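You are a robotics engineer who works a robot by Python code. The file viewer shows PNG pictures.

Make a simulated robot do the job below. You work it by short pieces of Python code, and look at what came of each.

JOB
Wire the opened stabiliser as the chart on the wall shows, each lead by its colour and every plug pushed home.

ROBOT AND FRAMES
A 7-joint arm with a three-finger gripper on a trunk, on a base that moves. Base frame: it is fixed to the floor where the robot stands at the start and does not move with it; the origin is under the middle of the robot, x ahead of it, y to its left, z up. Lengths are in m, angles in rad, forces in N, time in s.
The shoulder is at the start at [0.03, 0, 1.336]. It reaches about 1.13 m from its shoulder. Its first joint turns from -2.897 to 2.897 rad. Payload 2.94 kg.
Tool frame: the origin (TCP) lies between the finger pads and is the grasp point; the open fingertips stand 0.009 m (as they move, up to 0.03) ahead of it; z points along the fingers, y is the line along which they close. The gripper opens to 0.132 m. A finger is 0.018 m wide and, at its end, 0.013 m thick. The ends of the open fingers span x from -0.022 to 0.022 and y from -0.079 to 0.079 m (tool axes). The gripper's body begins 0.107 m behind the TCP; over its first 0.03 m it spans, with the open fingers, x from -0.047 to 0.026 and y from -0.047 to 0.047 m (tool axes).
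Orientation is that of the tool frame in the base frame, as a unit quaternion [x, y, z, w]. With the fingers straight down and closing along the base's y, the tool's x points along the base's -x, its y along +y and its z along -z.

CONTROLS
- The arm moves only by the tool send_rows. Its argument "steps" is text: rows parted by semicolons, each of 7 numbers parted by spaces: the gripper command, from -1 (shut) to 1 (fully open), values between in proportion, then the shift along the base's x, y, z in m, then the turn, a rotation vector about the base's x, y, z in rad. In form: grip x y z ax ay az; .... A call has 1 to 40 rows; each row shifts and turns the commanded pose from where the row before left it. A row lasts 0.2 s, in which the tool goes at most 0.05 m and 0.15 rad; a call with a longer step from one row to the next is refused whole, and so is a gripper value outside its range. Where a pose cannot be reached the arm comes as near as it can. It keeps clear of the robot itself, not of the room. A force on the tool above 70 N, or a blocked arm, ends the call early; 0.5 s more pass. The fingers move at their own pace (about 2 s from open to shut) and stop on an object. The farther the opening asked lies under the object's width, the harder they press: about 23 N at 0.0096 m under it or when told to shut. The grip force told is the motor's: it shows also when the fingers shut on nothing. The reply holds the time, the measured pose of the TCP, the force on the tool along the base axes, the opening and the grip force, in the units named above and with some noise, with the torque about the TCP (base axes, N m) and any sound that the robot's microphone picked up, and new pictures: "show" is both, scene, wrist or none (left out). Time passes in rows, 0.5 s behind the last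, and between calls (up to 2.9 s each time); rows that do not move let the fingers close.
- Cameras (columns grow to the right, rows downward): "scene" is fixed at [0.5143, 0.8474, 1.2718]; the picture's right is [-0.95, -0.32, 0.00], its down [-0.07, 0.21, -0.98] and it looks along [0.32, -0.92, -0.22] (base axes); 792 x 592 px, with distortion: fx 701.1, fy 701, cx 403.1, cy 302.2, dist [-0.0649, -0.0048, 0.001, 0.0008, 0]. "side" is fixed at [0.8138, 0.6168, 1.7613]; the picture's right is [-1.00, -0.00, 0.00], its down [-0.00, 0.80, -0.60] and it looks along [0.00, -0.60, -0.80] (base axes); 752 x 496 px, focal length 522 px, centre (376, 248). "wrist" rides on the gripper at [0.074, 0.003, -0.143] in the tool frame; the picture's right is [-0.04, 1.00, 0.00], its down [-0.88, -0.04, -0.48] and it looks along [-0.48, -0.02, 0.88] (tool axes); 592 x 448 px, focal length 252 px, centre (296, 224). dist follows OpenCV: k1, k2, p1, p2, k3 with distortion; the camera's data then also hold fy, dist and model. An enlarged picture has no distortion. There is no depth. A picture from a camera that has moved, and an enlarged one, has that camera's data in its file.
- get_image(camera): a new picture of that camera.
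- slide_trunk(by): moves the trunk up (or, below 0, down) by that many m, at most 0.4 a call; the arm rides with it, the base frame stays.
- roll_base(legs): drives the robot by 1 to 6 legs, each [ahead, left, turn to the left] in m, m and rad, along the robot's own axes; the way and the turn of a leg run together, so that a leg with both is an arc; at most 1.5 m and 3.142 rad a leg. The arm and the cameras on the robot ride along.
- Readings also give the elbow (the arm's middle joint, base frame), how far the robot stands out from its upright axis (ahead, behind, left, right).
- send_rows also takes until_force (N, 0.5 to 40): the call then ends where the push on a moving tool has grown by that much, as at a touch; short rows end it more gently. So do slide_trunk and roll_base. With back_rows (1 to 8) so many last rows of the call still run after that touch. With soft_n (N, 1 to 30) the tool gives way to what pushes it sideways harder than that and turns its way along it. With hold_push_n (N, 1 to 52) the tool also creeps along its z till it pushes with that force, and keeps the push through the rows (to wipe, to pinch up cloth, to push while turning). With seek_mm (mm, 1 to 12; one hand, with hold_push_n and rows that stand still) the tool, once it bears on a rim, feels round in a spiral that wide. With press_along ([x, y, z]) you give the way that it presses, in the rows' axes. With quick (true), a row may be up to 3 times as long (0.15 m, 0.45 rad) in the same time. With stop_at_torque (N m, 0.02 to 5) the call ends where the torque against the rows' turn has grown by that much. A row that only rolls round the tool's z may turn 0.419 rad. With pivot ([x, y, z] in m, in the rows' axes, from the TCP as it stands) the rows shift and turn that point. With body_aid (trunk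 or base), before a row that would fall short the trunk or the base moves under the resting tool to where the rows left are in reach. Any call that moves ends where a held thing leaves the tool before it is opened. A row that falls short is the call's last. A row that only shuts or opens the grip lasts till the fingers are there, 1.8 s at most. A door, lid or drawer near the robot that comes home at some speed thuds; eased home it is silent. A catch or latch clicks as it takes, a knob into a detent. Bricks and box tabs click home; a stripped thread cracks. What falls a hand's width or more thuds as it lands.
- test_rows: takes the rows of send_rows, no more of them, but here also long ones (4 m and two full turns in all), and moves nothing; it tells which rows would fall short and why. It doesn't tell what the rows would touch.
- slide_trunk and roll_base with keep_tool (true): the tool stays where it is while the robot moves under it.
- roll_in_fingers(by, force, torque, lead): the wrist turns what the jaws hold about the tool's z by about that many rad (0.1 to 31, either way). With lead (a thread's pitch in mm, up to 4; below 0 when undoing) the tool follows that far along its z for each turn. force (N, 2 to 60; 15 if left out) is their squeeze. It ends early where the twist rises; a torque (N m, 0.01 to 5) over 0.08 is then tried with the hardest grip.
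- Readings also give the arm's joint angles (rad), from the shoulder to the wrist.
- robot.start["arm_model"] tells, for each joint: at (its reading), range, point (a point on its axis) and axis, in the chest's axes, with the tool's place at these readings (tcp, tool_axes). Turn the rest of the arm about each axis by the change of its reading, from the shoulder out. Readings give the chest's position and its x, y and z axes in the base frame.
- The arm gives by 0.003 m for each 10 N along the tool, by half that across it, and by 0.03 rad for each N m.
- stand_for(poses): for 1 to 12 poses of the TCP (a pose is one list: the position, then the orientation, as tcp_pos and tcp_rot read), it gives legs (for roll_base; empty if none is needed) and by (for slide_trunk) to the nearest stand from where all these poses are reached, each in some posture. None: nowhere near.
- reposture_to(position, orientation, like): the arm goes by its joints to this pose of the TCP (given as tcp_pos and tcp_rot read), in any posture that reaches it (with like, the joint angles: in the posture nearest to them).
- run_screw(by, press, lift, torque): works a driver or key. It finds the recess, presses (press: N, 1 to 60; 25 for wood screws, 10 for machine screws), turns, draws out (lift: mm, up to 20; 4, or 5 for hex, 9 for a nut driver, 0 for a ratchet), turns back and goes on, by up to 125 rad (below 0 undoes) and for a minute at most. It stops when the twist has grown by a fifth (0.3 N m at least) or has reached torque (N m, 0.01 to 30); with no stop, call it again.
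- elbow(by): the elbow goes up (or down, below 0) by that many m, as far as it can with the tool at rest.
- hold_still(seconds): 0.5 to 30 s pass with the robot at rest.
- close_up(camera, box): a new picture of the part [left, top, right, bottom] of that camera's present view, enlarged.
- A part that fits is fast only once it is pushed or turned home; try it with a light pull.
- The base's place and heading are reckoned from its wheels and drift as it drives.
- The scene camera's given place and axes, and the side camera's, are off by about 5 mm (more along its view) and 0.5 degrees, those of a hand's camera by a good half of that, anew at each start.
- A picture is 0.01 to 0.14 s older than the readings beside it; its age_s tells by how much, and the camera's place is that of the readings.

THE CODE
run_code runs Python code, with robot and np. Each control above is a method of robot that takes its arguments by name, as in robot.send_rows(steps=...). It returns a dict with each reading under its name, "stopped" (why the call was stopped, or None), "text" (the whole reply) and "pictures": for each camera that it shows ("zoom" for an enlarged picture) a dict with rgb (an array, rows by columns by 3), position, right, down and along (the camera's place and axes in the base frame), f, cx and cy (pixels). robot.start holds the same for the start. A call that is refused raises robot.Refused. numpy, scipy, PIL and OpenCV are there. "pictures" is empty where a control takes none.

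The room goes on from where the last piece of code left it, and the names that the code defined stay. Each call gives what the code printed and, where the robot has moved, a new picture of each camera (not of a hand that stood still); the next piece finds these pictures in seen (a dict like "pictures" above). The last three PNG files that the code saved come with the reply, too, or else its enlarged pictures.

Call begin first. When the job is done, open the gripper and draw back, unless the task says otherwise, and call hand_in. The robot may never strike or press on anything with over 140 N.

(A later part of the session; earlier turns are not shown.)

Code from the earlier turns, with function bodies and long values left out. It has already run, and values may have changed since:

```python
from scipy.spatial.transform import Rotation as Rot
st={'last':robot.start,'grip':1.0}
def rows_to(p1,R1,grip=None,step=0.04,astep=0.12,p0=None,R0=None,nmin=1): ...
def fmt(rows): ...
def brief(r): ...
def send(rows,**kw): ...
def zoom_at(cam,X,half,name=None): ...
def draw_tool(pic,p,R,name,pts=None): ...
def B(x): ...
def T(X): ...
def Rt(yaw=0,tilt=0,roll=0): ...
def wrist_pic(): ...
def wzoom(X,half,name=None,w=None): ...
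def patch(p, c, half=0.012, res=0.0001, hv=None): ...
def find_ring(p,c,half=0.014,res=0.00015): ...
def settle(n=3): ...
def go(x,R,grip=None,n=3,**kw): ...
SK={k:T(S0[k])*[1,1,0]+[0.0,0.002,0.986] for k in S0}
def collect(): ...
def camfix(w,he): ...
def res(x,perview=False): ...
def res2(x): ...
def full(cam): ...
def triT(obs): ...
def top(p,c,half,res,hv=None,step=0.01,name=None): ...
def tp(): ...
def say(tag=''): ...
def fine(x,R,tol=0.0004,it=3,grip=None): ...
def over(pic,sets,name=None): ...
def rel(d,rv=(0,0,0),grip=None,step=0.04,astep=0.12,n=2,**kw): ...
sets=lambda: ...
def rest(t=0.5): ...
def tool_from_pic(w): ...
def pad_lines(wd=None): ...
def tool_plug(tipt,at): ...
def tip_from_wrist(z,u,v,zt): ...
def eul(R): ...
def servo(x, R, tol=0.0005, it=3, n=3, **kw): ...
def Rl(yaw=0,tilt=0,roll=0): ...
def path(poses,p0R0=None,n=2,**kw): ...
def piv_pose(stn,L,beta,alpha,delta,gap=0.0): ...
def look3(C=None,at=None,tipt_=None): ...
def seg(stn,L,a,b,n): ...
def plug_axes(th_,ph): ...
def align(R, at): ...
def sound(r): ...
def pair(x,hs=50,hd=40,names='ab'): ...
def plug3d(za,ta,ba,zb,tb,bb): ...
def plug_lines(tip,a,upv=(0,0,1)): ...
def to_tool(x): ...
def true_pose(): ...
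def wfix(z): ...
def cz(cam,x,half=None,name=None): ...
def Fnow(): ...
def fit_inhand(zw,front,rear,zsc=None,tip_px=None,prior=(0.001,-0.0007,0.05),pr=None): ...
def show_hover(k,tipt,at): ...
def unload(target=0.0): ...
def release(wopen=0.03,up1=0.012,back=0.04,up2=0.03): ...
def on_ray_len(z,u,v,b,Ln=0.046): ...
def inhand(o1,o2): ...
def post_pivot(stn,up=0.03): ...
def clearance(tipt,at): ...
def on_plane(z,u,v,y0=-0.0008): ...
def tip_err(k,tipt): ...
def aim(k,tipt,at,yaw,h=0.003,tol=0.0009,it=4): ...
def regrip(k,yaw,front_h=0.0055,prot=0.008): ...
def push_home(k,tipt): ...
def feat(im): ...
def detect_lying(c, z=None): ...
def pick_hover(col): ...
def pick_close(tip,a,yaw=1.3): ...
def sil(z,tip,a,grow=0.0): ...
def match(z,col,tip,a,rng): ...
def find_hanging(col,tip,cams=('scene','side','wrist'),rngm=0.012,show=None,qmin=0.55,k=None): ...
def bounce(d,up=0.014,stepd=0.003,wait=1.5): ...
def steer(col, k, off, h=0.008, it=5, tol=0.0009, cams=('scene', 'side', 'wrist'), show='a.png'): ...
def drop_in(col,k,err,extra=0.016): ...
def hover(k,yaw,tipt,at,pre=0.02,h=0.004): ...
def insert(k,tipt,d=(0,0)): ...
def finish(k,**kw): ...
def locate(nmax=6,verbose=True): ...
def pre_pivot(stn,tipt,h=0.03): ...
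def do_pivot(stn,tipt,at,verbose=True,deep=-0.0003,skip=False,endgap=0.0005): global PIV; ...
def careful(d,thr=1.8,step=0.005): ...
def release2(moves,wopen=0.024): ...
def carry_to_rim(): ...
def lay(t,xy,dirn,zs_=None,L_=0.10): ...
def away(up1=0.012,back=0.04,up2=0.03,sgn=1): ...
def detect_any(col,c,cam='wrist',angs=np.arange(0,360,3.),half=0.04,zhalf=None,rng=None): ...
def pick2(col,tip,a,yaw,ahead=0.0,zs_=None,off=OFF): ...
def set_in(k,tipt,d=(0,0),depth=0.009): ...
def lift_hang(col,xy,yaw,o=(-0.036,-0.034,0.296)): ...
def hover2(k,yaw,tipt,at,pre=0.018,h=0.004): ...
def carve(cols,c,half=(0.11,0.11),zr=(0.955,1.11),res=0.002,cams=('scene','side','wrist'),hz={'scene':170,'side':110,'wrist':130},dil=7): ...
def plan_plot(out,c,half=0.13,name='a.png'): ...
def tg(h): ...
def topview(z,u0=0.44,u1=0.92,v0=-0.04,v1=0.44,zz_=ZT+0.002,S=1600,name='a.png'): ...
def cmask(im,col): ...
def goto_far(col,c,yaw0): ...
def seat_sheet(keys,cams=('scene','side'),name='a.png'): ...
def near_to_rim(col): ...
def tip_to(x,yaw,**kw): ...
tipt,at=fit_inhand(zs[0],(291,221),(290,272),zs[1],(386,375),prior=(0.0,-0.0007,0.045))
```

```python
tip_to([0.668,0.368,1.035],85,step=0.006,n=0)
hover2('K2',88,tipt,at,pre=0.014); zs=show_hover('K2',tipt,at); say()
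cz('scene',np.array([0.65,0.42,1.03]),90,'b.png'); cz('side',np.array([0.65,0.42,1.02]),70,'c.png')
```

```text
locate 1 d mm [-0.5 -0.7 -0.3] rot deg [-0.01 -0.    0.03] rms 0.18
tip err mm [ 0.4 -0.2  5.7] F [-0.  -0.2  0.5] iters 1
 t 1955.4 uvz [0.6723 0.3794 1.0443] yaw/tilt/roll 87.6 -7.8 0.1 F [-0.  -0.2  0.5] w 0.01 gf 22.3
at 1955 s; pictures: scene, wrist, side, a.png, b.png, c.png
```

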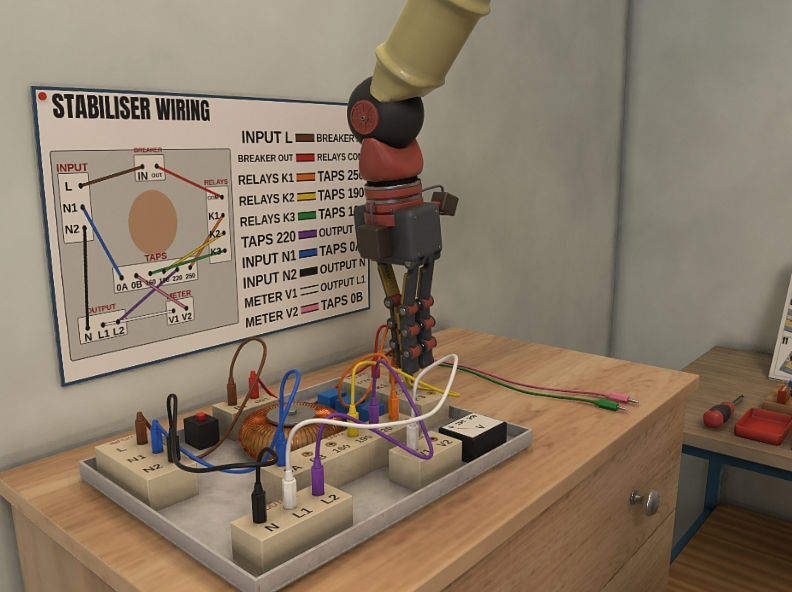

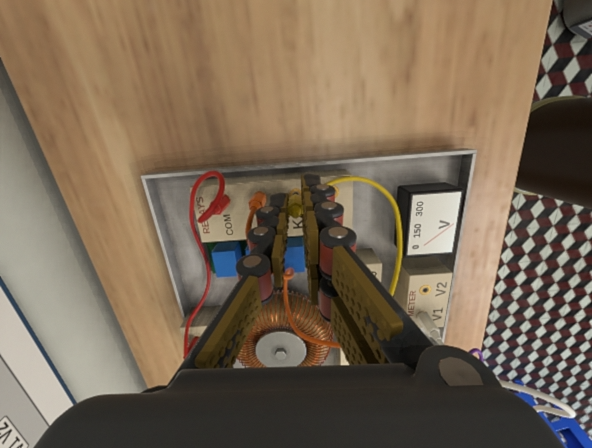

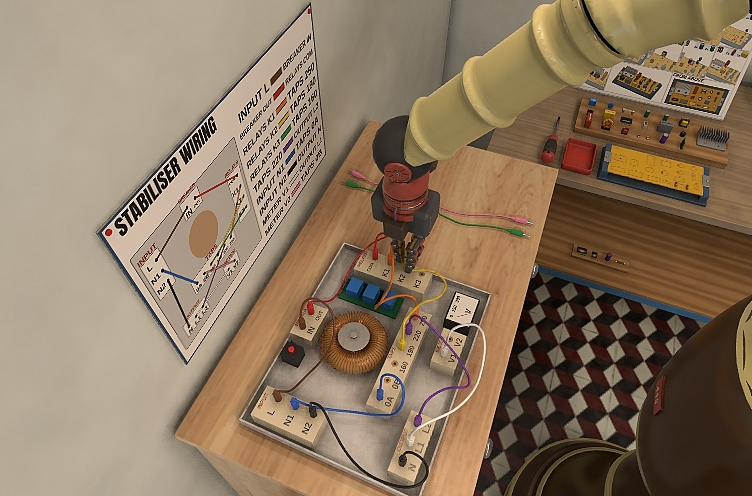

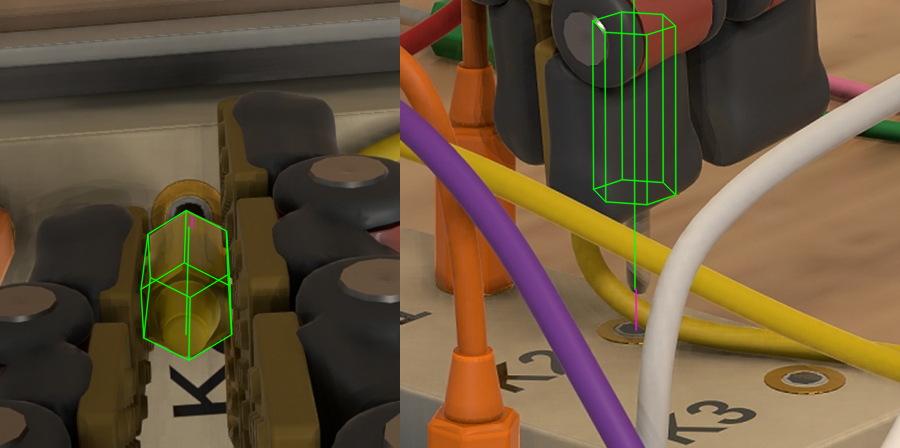

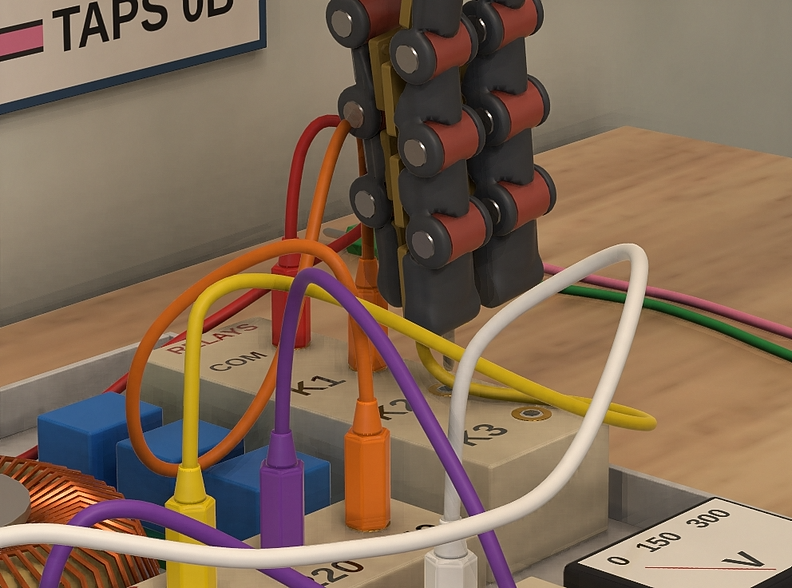

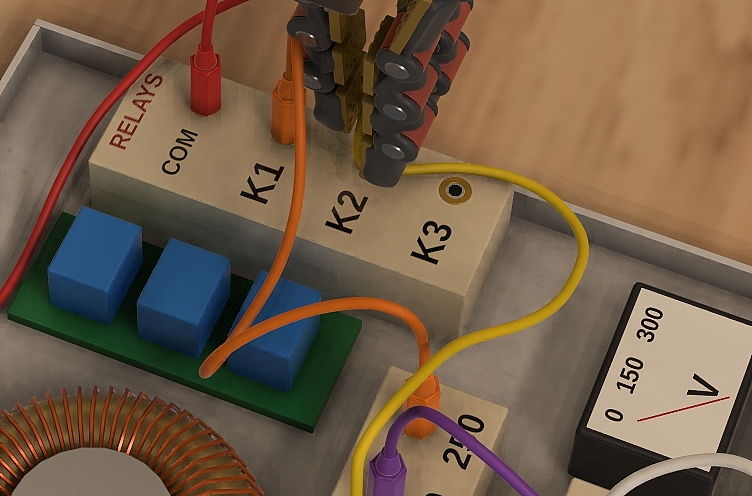

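```python
r=rel([0,-0.005,0.05],step=0.005,n=0,until_force=2.0); print(r['stopped'])
tip_to([0.665,0.35,1.165],85,step=0.010,n=0)
go([0.72,0.37,1.21],Rt(85),step=0.012,astep=0.08,n=0)
go([0.79,0.46,1.20],Rt(85),step=0.012,astep=0.08,n=0)
go([0.785,0.48,1.115],Rt(85),step=0.010,astep=0.08,n=0)
tip_to([0.73,0.46,1.075],65)
tip_to([0.68,0.43,1.075],60,n=2)
s1=cz('side',np.array([0.67,0.45,1.04]),90,'c.png')
tip_to([0.655,0.395,1.07],60)
tip_to([0.660,0.378,1.035],72,n=3,step=0.006); say()
st['corr']=(np.zeros(3),Rot.identity()); locate()
cz('scene',np.array([0.65,0.43,1.04]),100,'a.png'); cz('side',np.array([0.66,0.43,1.03]),80,'b.png')
```

```text
None
 t 1975.9 uvz [0.6609 0.3804 1.0814] yaw/tilt/roll 71.5 -7.6 -0.1 F [-0.1  0.   0.4] w 0.01 gf 22.6 
locate 1 d mm [-1.6 -0.4  0.3] rot deg [0.   0.03 0.04] rms 0.31
at 1976 s; pictures: scene, wrist, side, c.png, a.png, b.png
```

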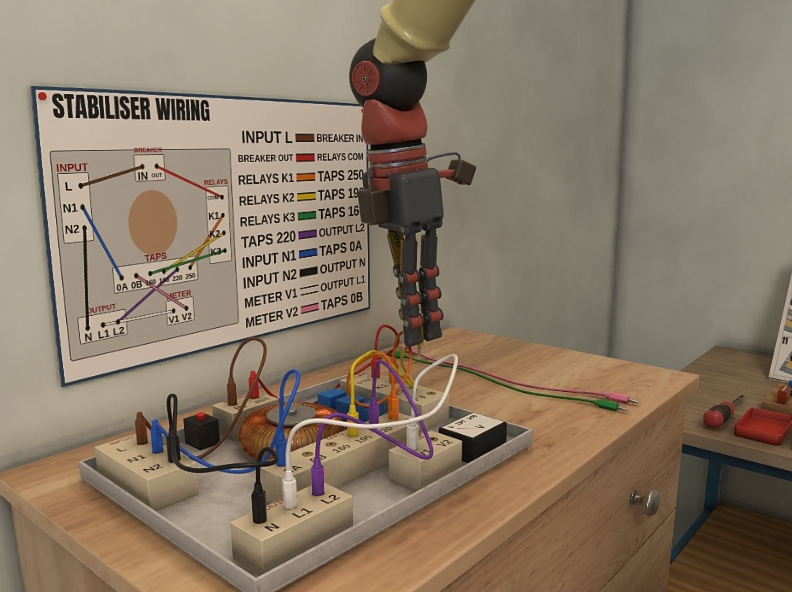

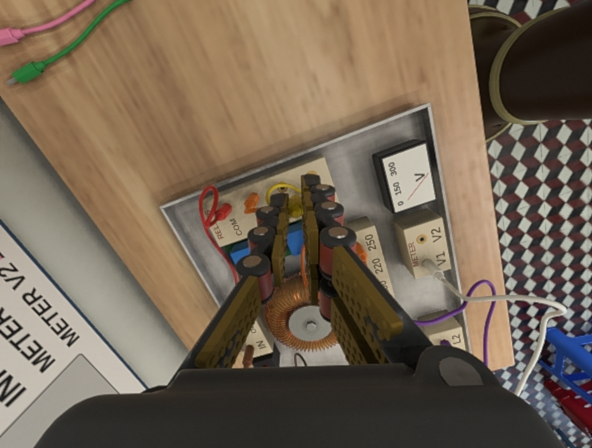

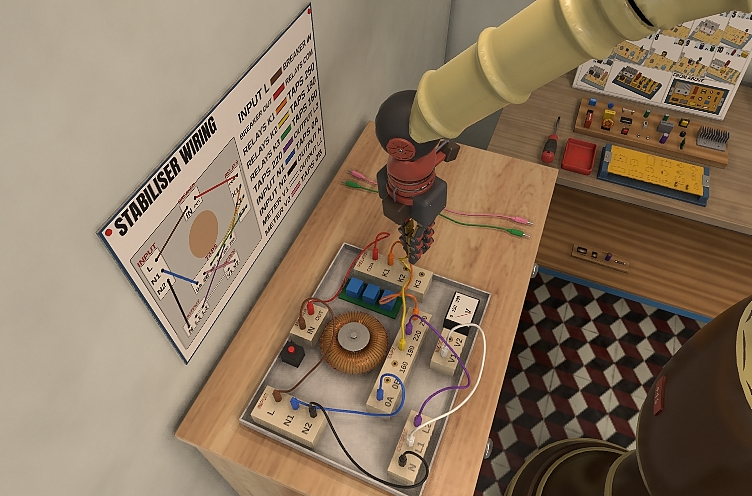

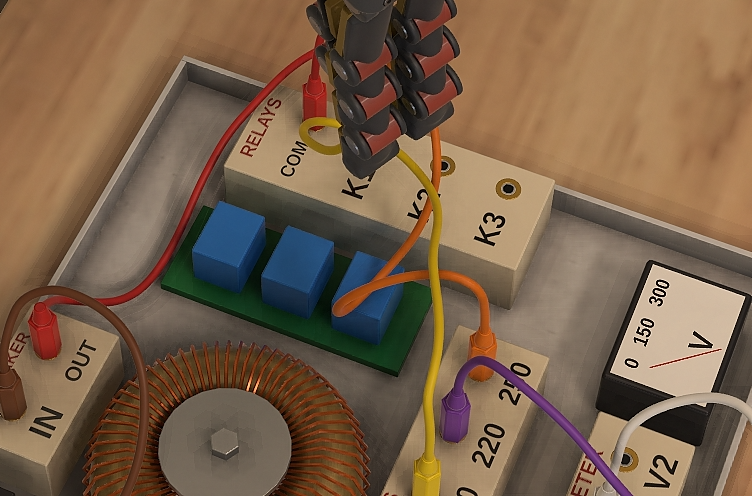

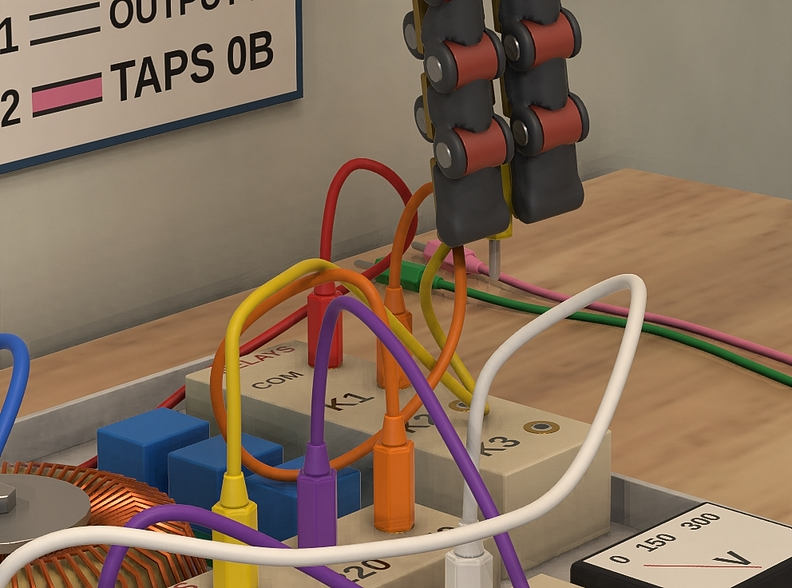

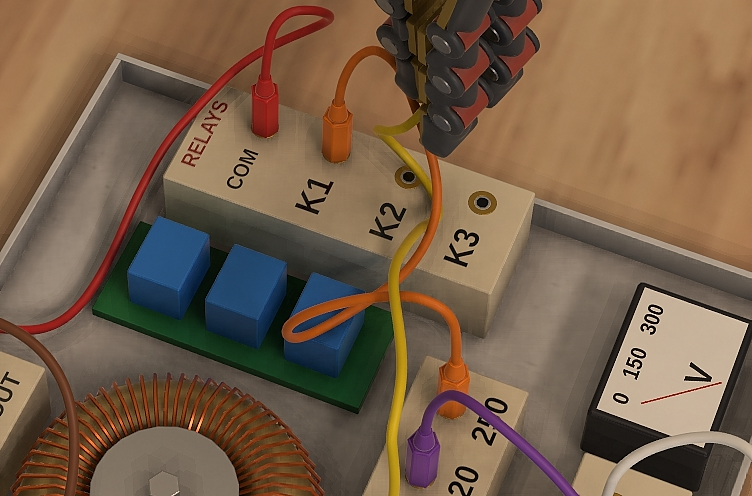

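```python
r=rel([0.01,0.005,0.05],step=0.005,n=0,until_force=2.0); print(r['stopped'])
tip_to([0.69,0.38,1.17],70,step=0.010,n=0)
tip_to([0.68,0.335,1.15],70,step=0.010,n=2); true_pose()
cz('side',np.array([0.66,0.42,1.08]),100,'a.png')
tip_to([0.68,0.335,1.15],10,astep=0.08,n=3); true_pose()
cz('side',np.array([0.66,0.42,1.08]),100,'b.png')
tip_to([0.68,0.335,1.09],10,astep=0.08,n=3); true_pose()
cz('side',np.array([0.66,0.42,1.08]),100,'c.png')
```

```text
None
at 1989 s; pictures: scene, wrist, side, a.png, b.png, c.png
```

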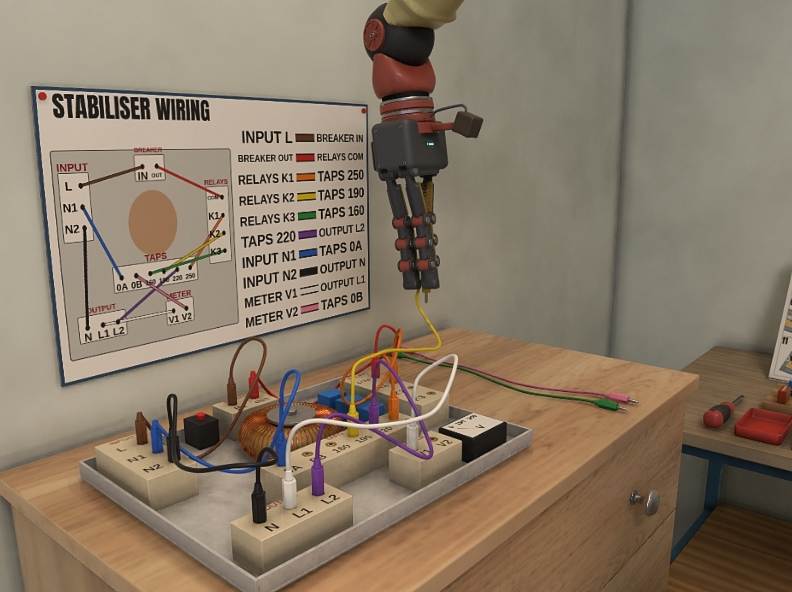

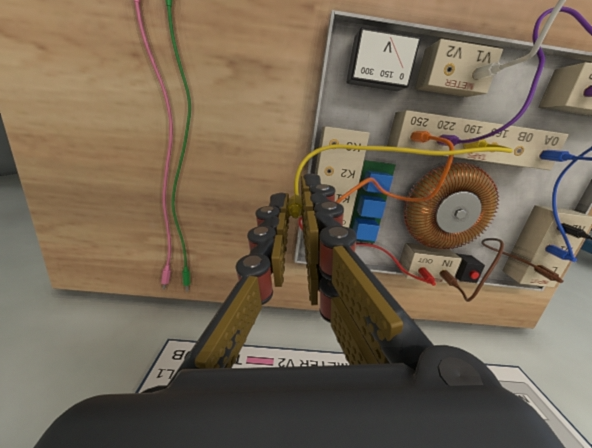

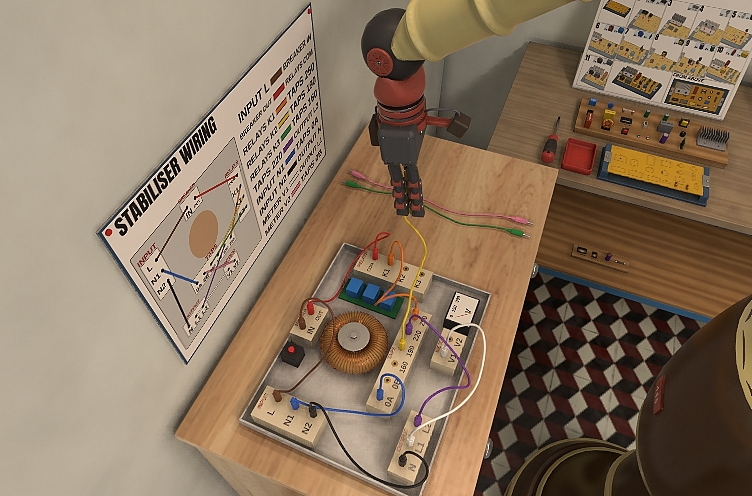

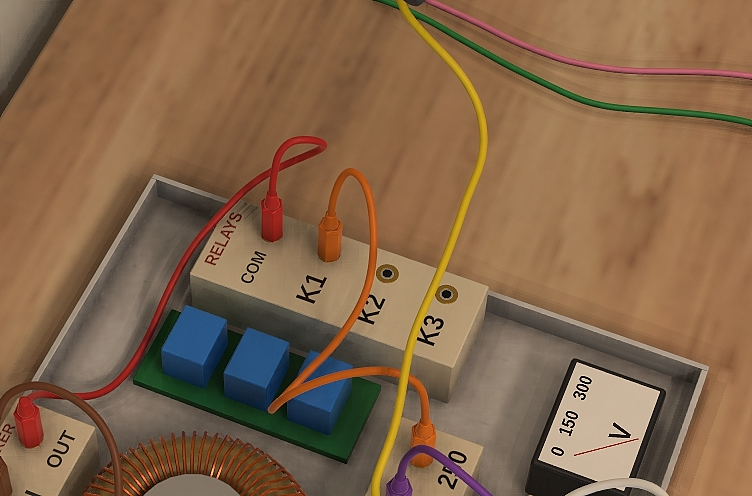

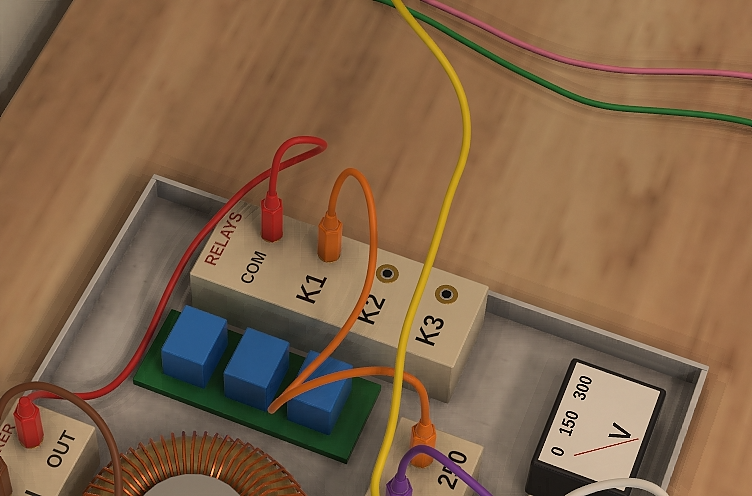

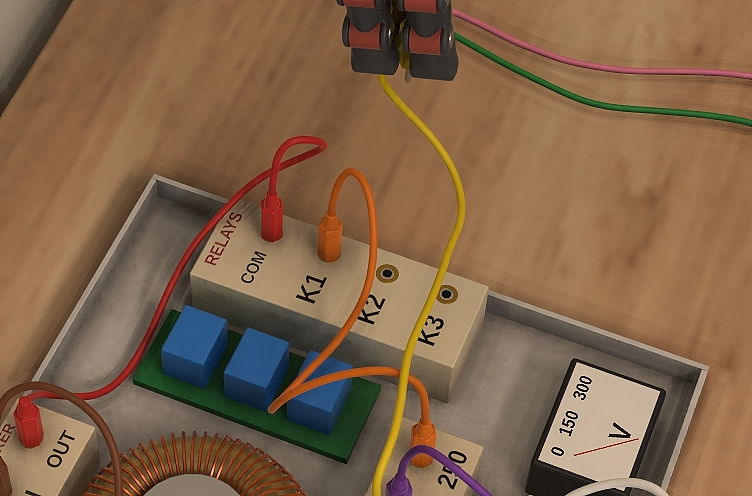

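```python
tip_to([0.69,0.345,1.165],60,step=0.010,astep=0.09,n=0)
tip_to([0.76,0.37,1.165],70,step=0.010,n=0)
tip_to([0.745,0.33,1.11],70,step=0.008,n=0)
tip_to([0.70,0.31,1.08],55,step=0.008,n=2); true_pose()
cz('side',np.array([0.67,0.40,1.04]),80,'c.png')
tip_to([0.672,0.325,1.035],20,step=0.006,n=3); say(); true_pose()
cz('scene',np.array([0.67,0.39,1.03]),80,'a.png'); cz('side',np.array([0.67,0.39,1.03]),70,'b.png')
```

```text
t 2000.9 uvz [0.6771 0.3275 1.0782] yaw/tilt/roll 20.1 -7.8 0.1 F [0.2 0.2 0.2] w 0.01 gf 23.0
at 2001 s; pictures: scene, wrist, side, c.png, a.png, b.png
```

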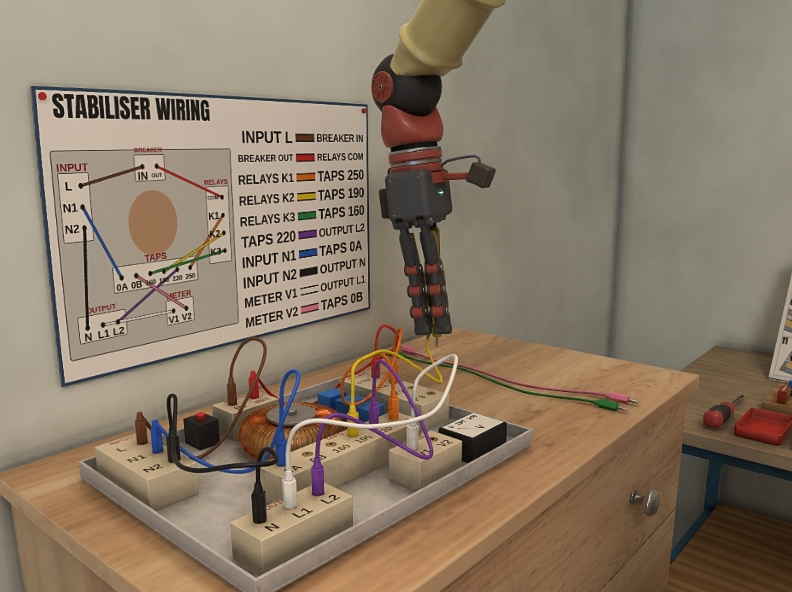

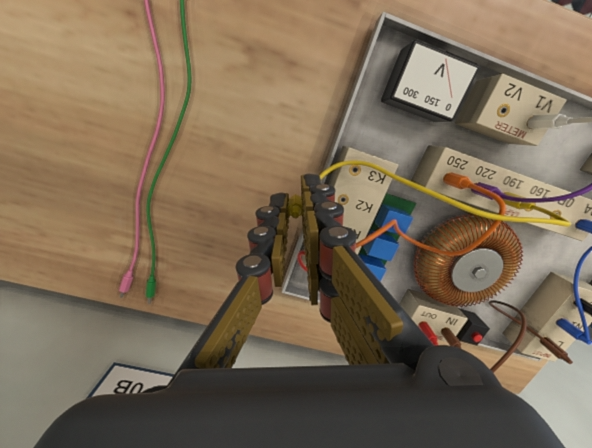

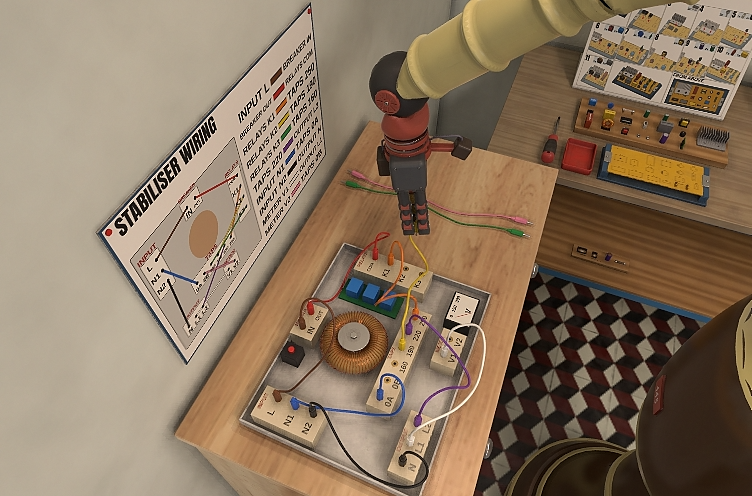

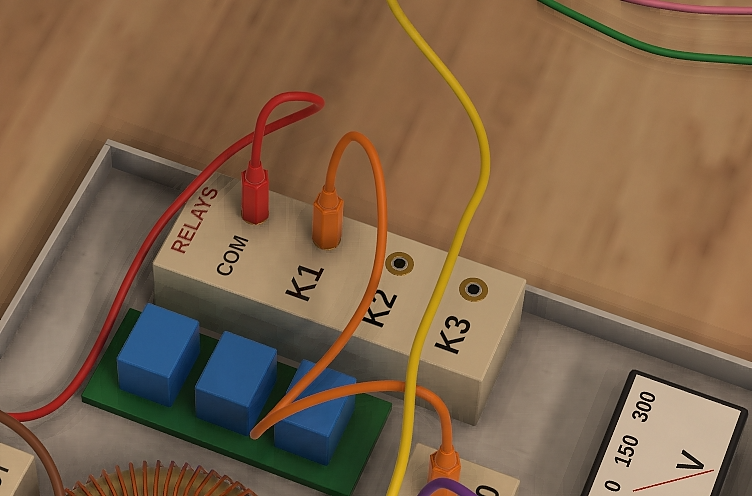

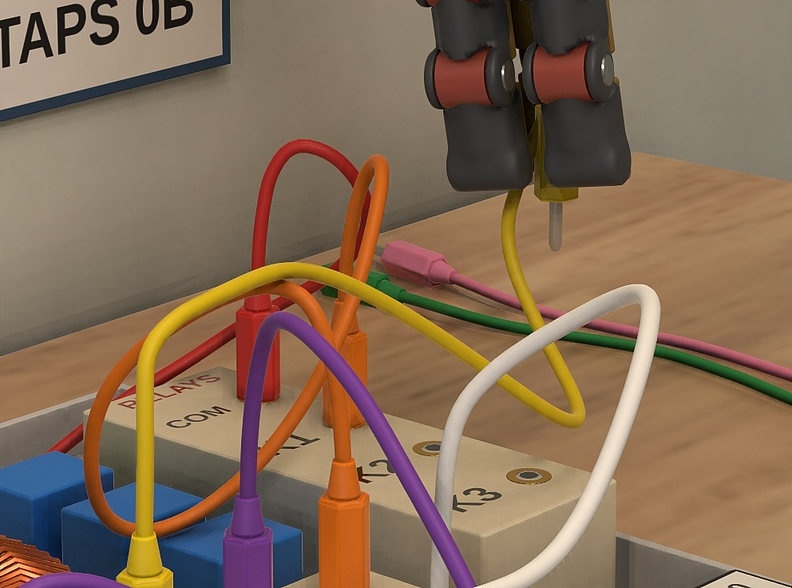

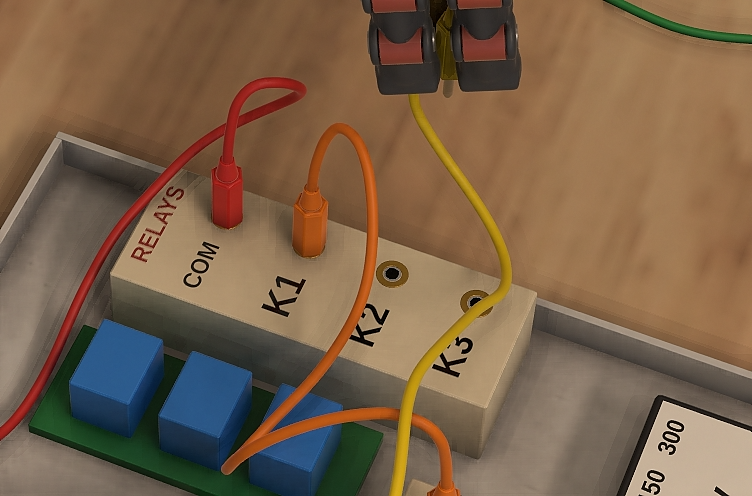

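```python
tip_to([0.69,0.345,1.16],45,step=0.010,astep=0.09,n=0)
tip_to([0.785,0.375,1.16],60,step=0.010,n=0)
tip_to([0.785,0.345,1.12],60,step=0.008,n=2); true_pose()
cz('side',np.array([0.70,0.40,1.06]),80,'c.png')
tip_to([0.775,0.335,1.08],60,step=0.006,n=3); say(); true_pose()
cz('scene',np.array([0.71,0.39,1.05]),80,'a.png'); cz('side',np.array([0.70,0.39,1.05]),70,'b.png')
```

```text
t 2011.0 uvz [0.7767 0.3385 1.1253] yaw/tilt/roll 60.1 -7.6 0.0 F [-0.1 -0.4 -0.4] w 0.01 gf 23.4
at 2011 s; pictures: scene, wrist, side, c.png, a.png, b.png
```

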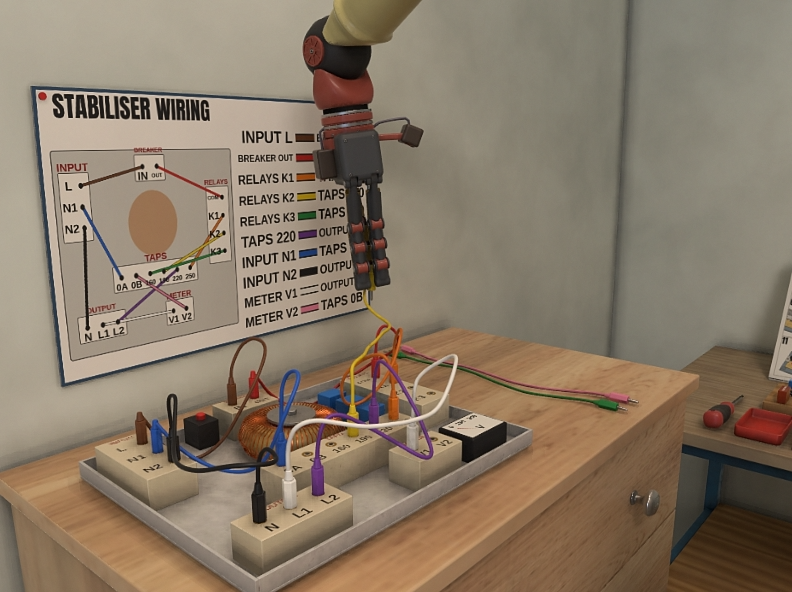

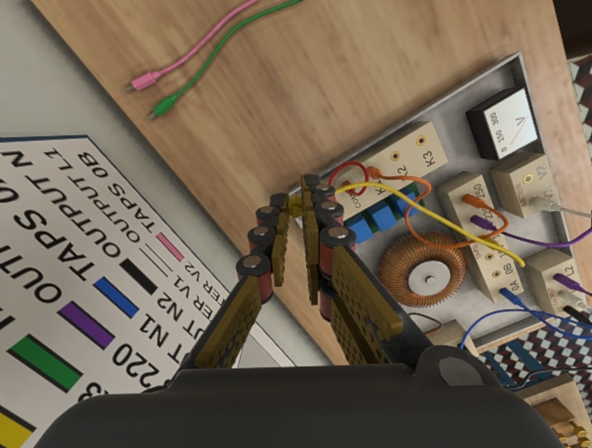

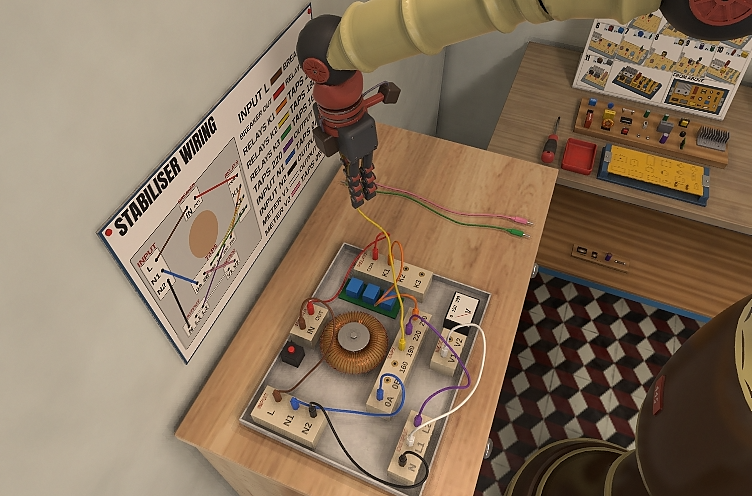

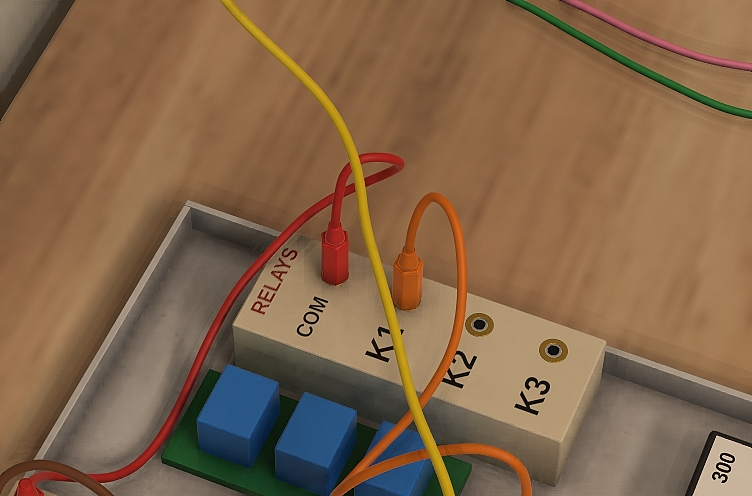

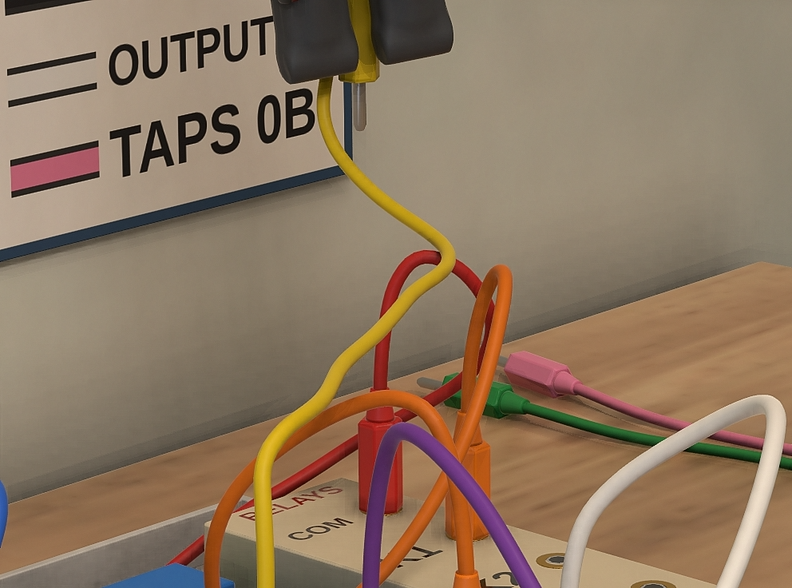

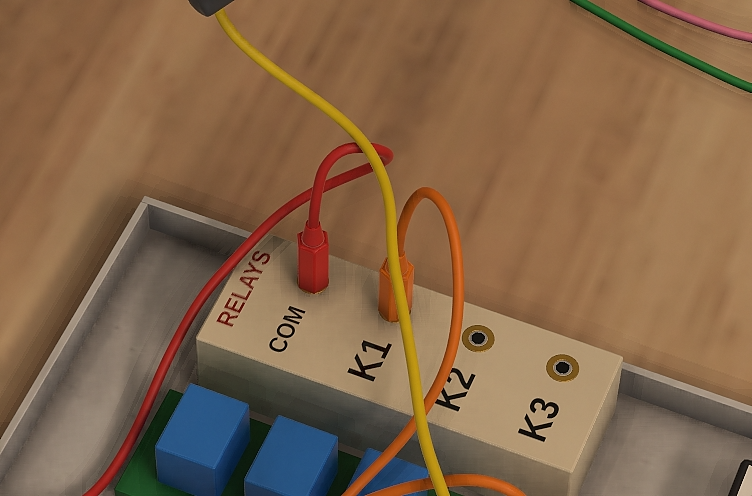

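```python
tip_to([0.760,0.315,1.045],50,step=0.006,n=2); true_pose()
cz('scene',np.array([0.71,0.37,1.04]),70,'c.png')
tip_to([0.725,0.305,1.025],35,step=0.006,n=3); say(); true_pose()
cz('scene',np.array([0.71,0.37,1.04]),70,'a.png'); cz('side',np.array([0.70,0.37,1.04]),70,'b.png')
```

```text
t 2015.5 uvz [0.7275 0.3058 1.0701] yaw/tilt/roll 35.1 -7.9 -0.1 F [0.5 0.1 0.1] w 0.01 gf 23.3
at 2016 s; pictures: scene, wrist, side, c.png, a.png, b.png
```

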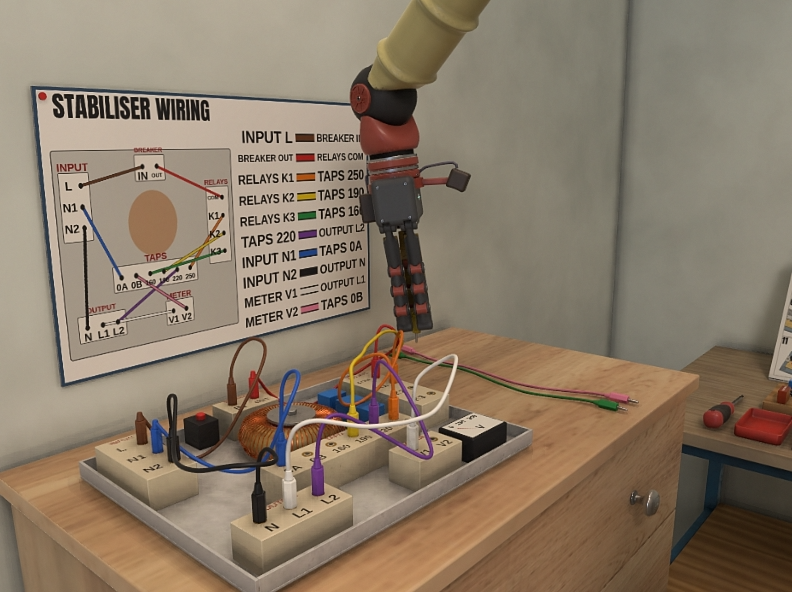

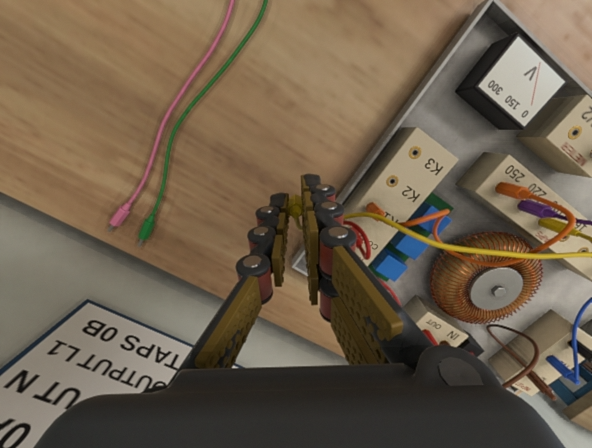

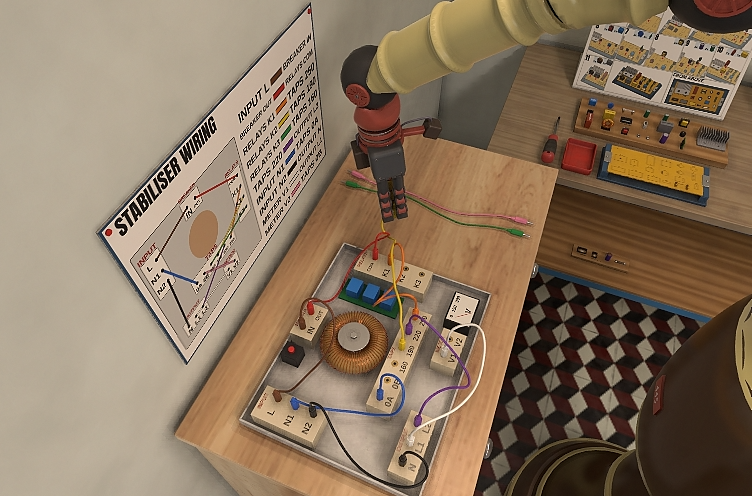

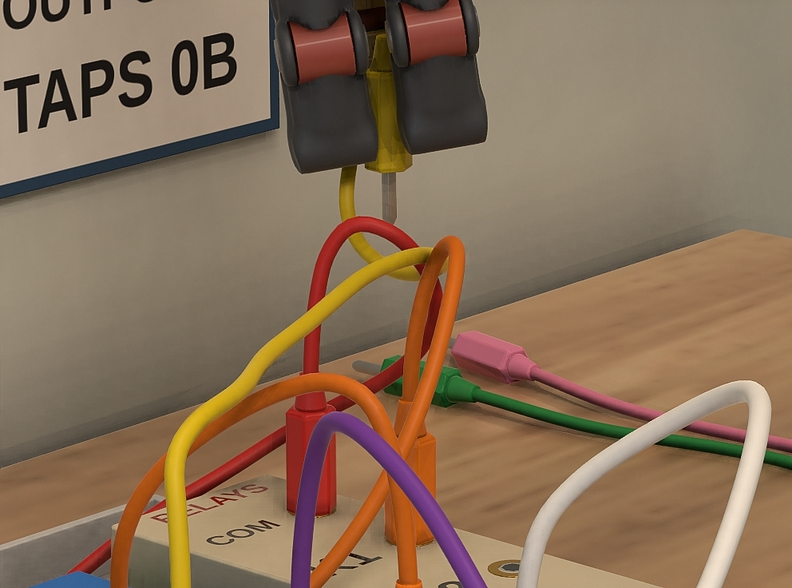

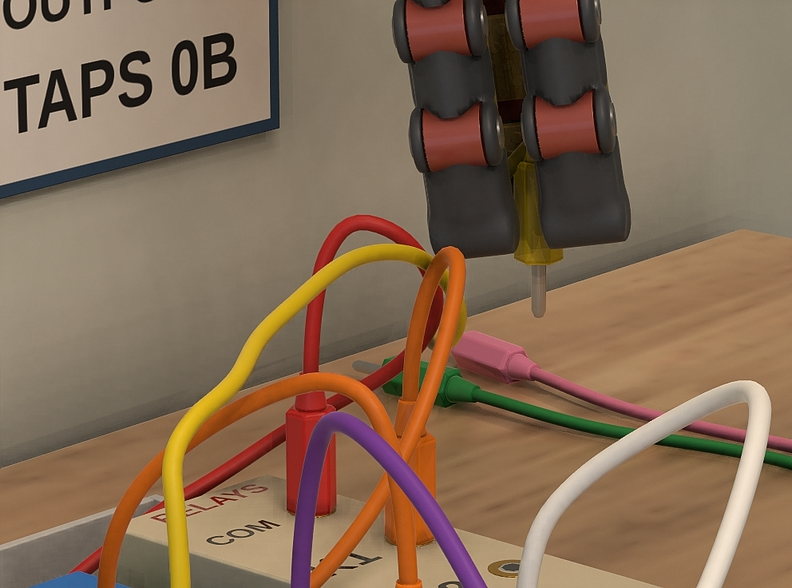

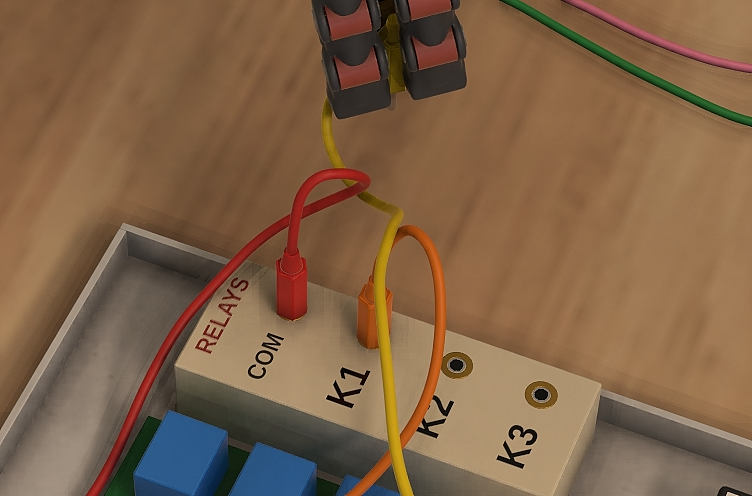

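```python
tip_to([0.72,0.285,0.995],25,step=0.006,n=0)
tip_to([0.68,0.295,0.995],10,step=0.006,n=2); true_pose()
cz('side',np.array([0.69,0.37,1.03]),70,'c.png')
tip_to([0.668,0.325,1.008],10,step=0.006,n=0)
tip_to([0.668,0.345,1.008],10,step=0.005,n=3); say(); true_pose()
cz('scene',np.array([0.68,0.37,1.03]),70,'a.png'); cz('side',np.array([0.68,0.37,1.03]),70,'b.png')
```

```text
t 2023.1 uvz [0.6736 0.3456 1.054 ] yaw/tilt/roll 10.1 -7.8 -0.2 F [-0.   0.6 -0.1] w 0.01 gf 22.6
at 2023 s; pictures: scene, wrist, side, c.png, a.png, b.png
```

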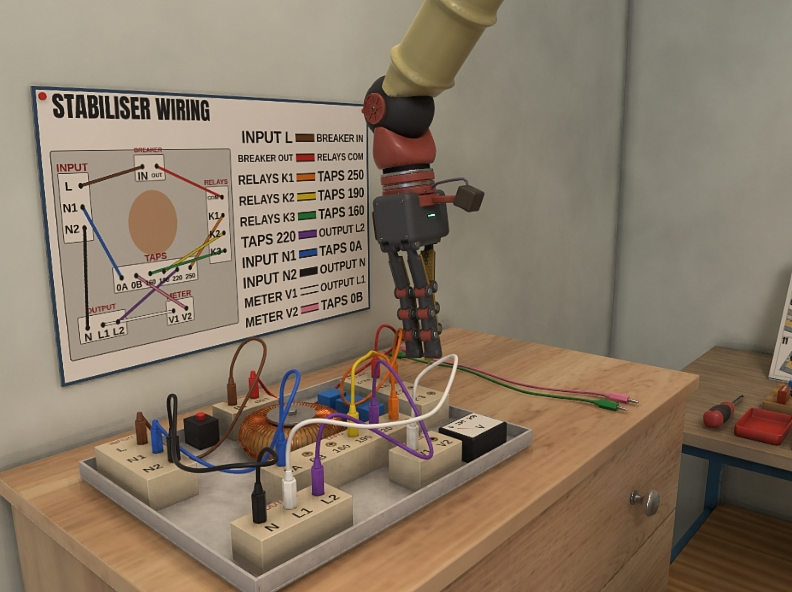

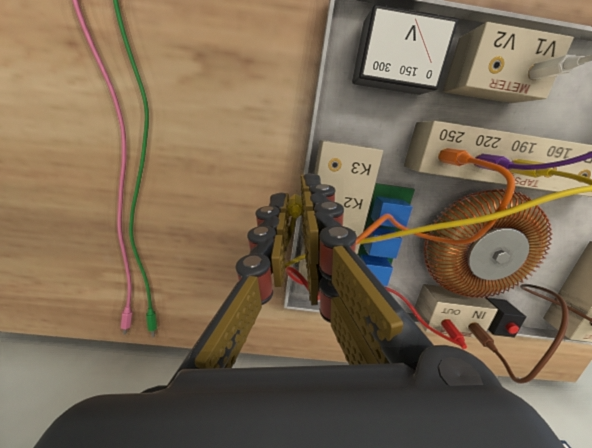

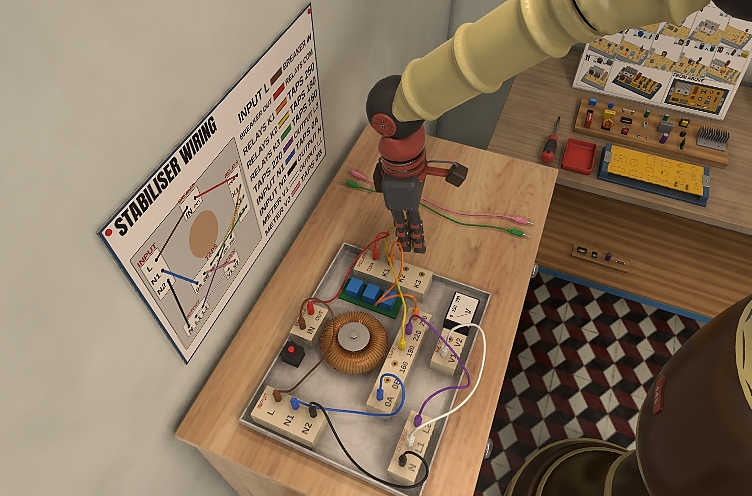

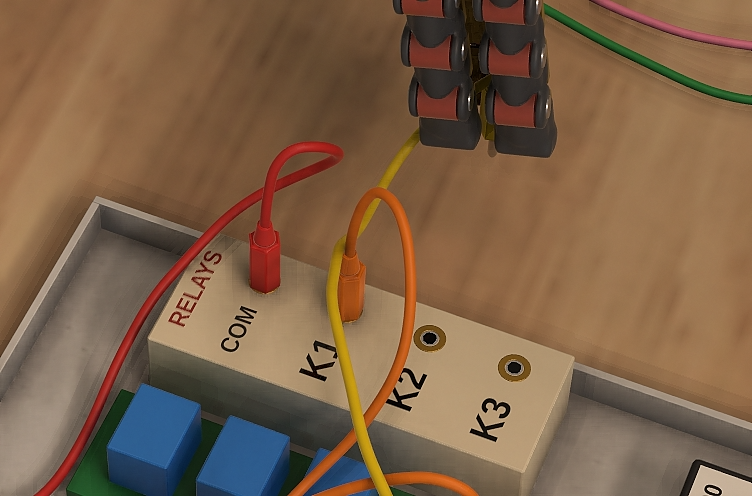

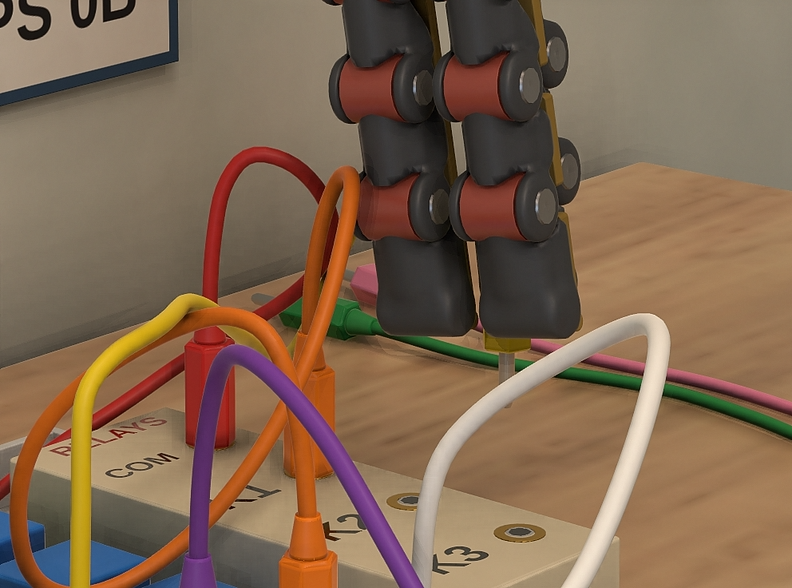

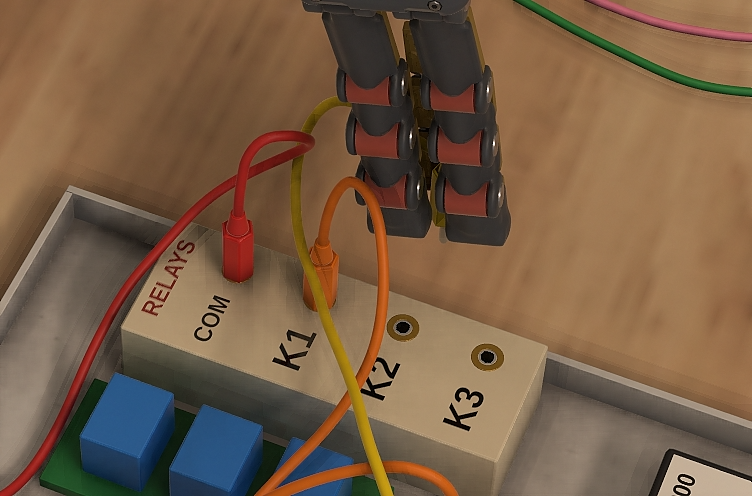

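```python
tip_to([0.668,0.347,1.005],15,step=0.005,n=2)
st['corr']=(np.zeros(3),Rot.identity()); p,R=locate(); d=SK['K2']+[0,0,0.008]-(p+R.apply(tipt))
r=rel(d,step=0.004,n=0,until_force=2.5); print(r['stopped']); settle(3)
locate(); aim('K2',tipt,at,15,h=0.004); zs=show_hover('K2',tipt,at); say(); cz('side',np.array([0.68,0.38,1.03]),70,'b.png')
```

```text
locate 2 d mm [-0.7 -1.6 -0.8] rot deg [-0.03 -0.01  0.04] rms 0.30
None
locate 2 d mm [-1.  -0.5  0.5] rot deg [ 0.01  0.02 -0.03] rms 0.21
tip err mm [0.2 0.5 2.9] F [-0.2 -0.2  0.5] iters 1
 t 2028.3 uvz [0.6753 0.3747 1.0424] yaw/tilt/roll 14.6 -7.6 0.1 F [-0.2 -0.2  0.5] w 0.01 gf 23.1
at 2028 s; pictures: scene, wrist, side, a.png, b.png
```

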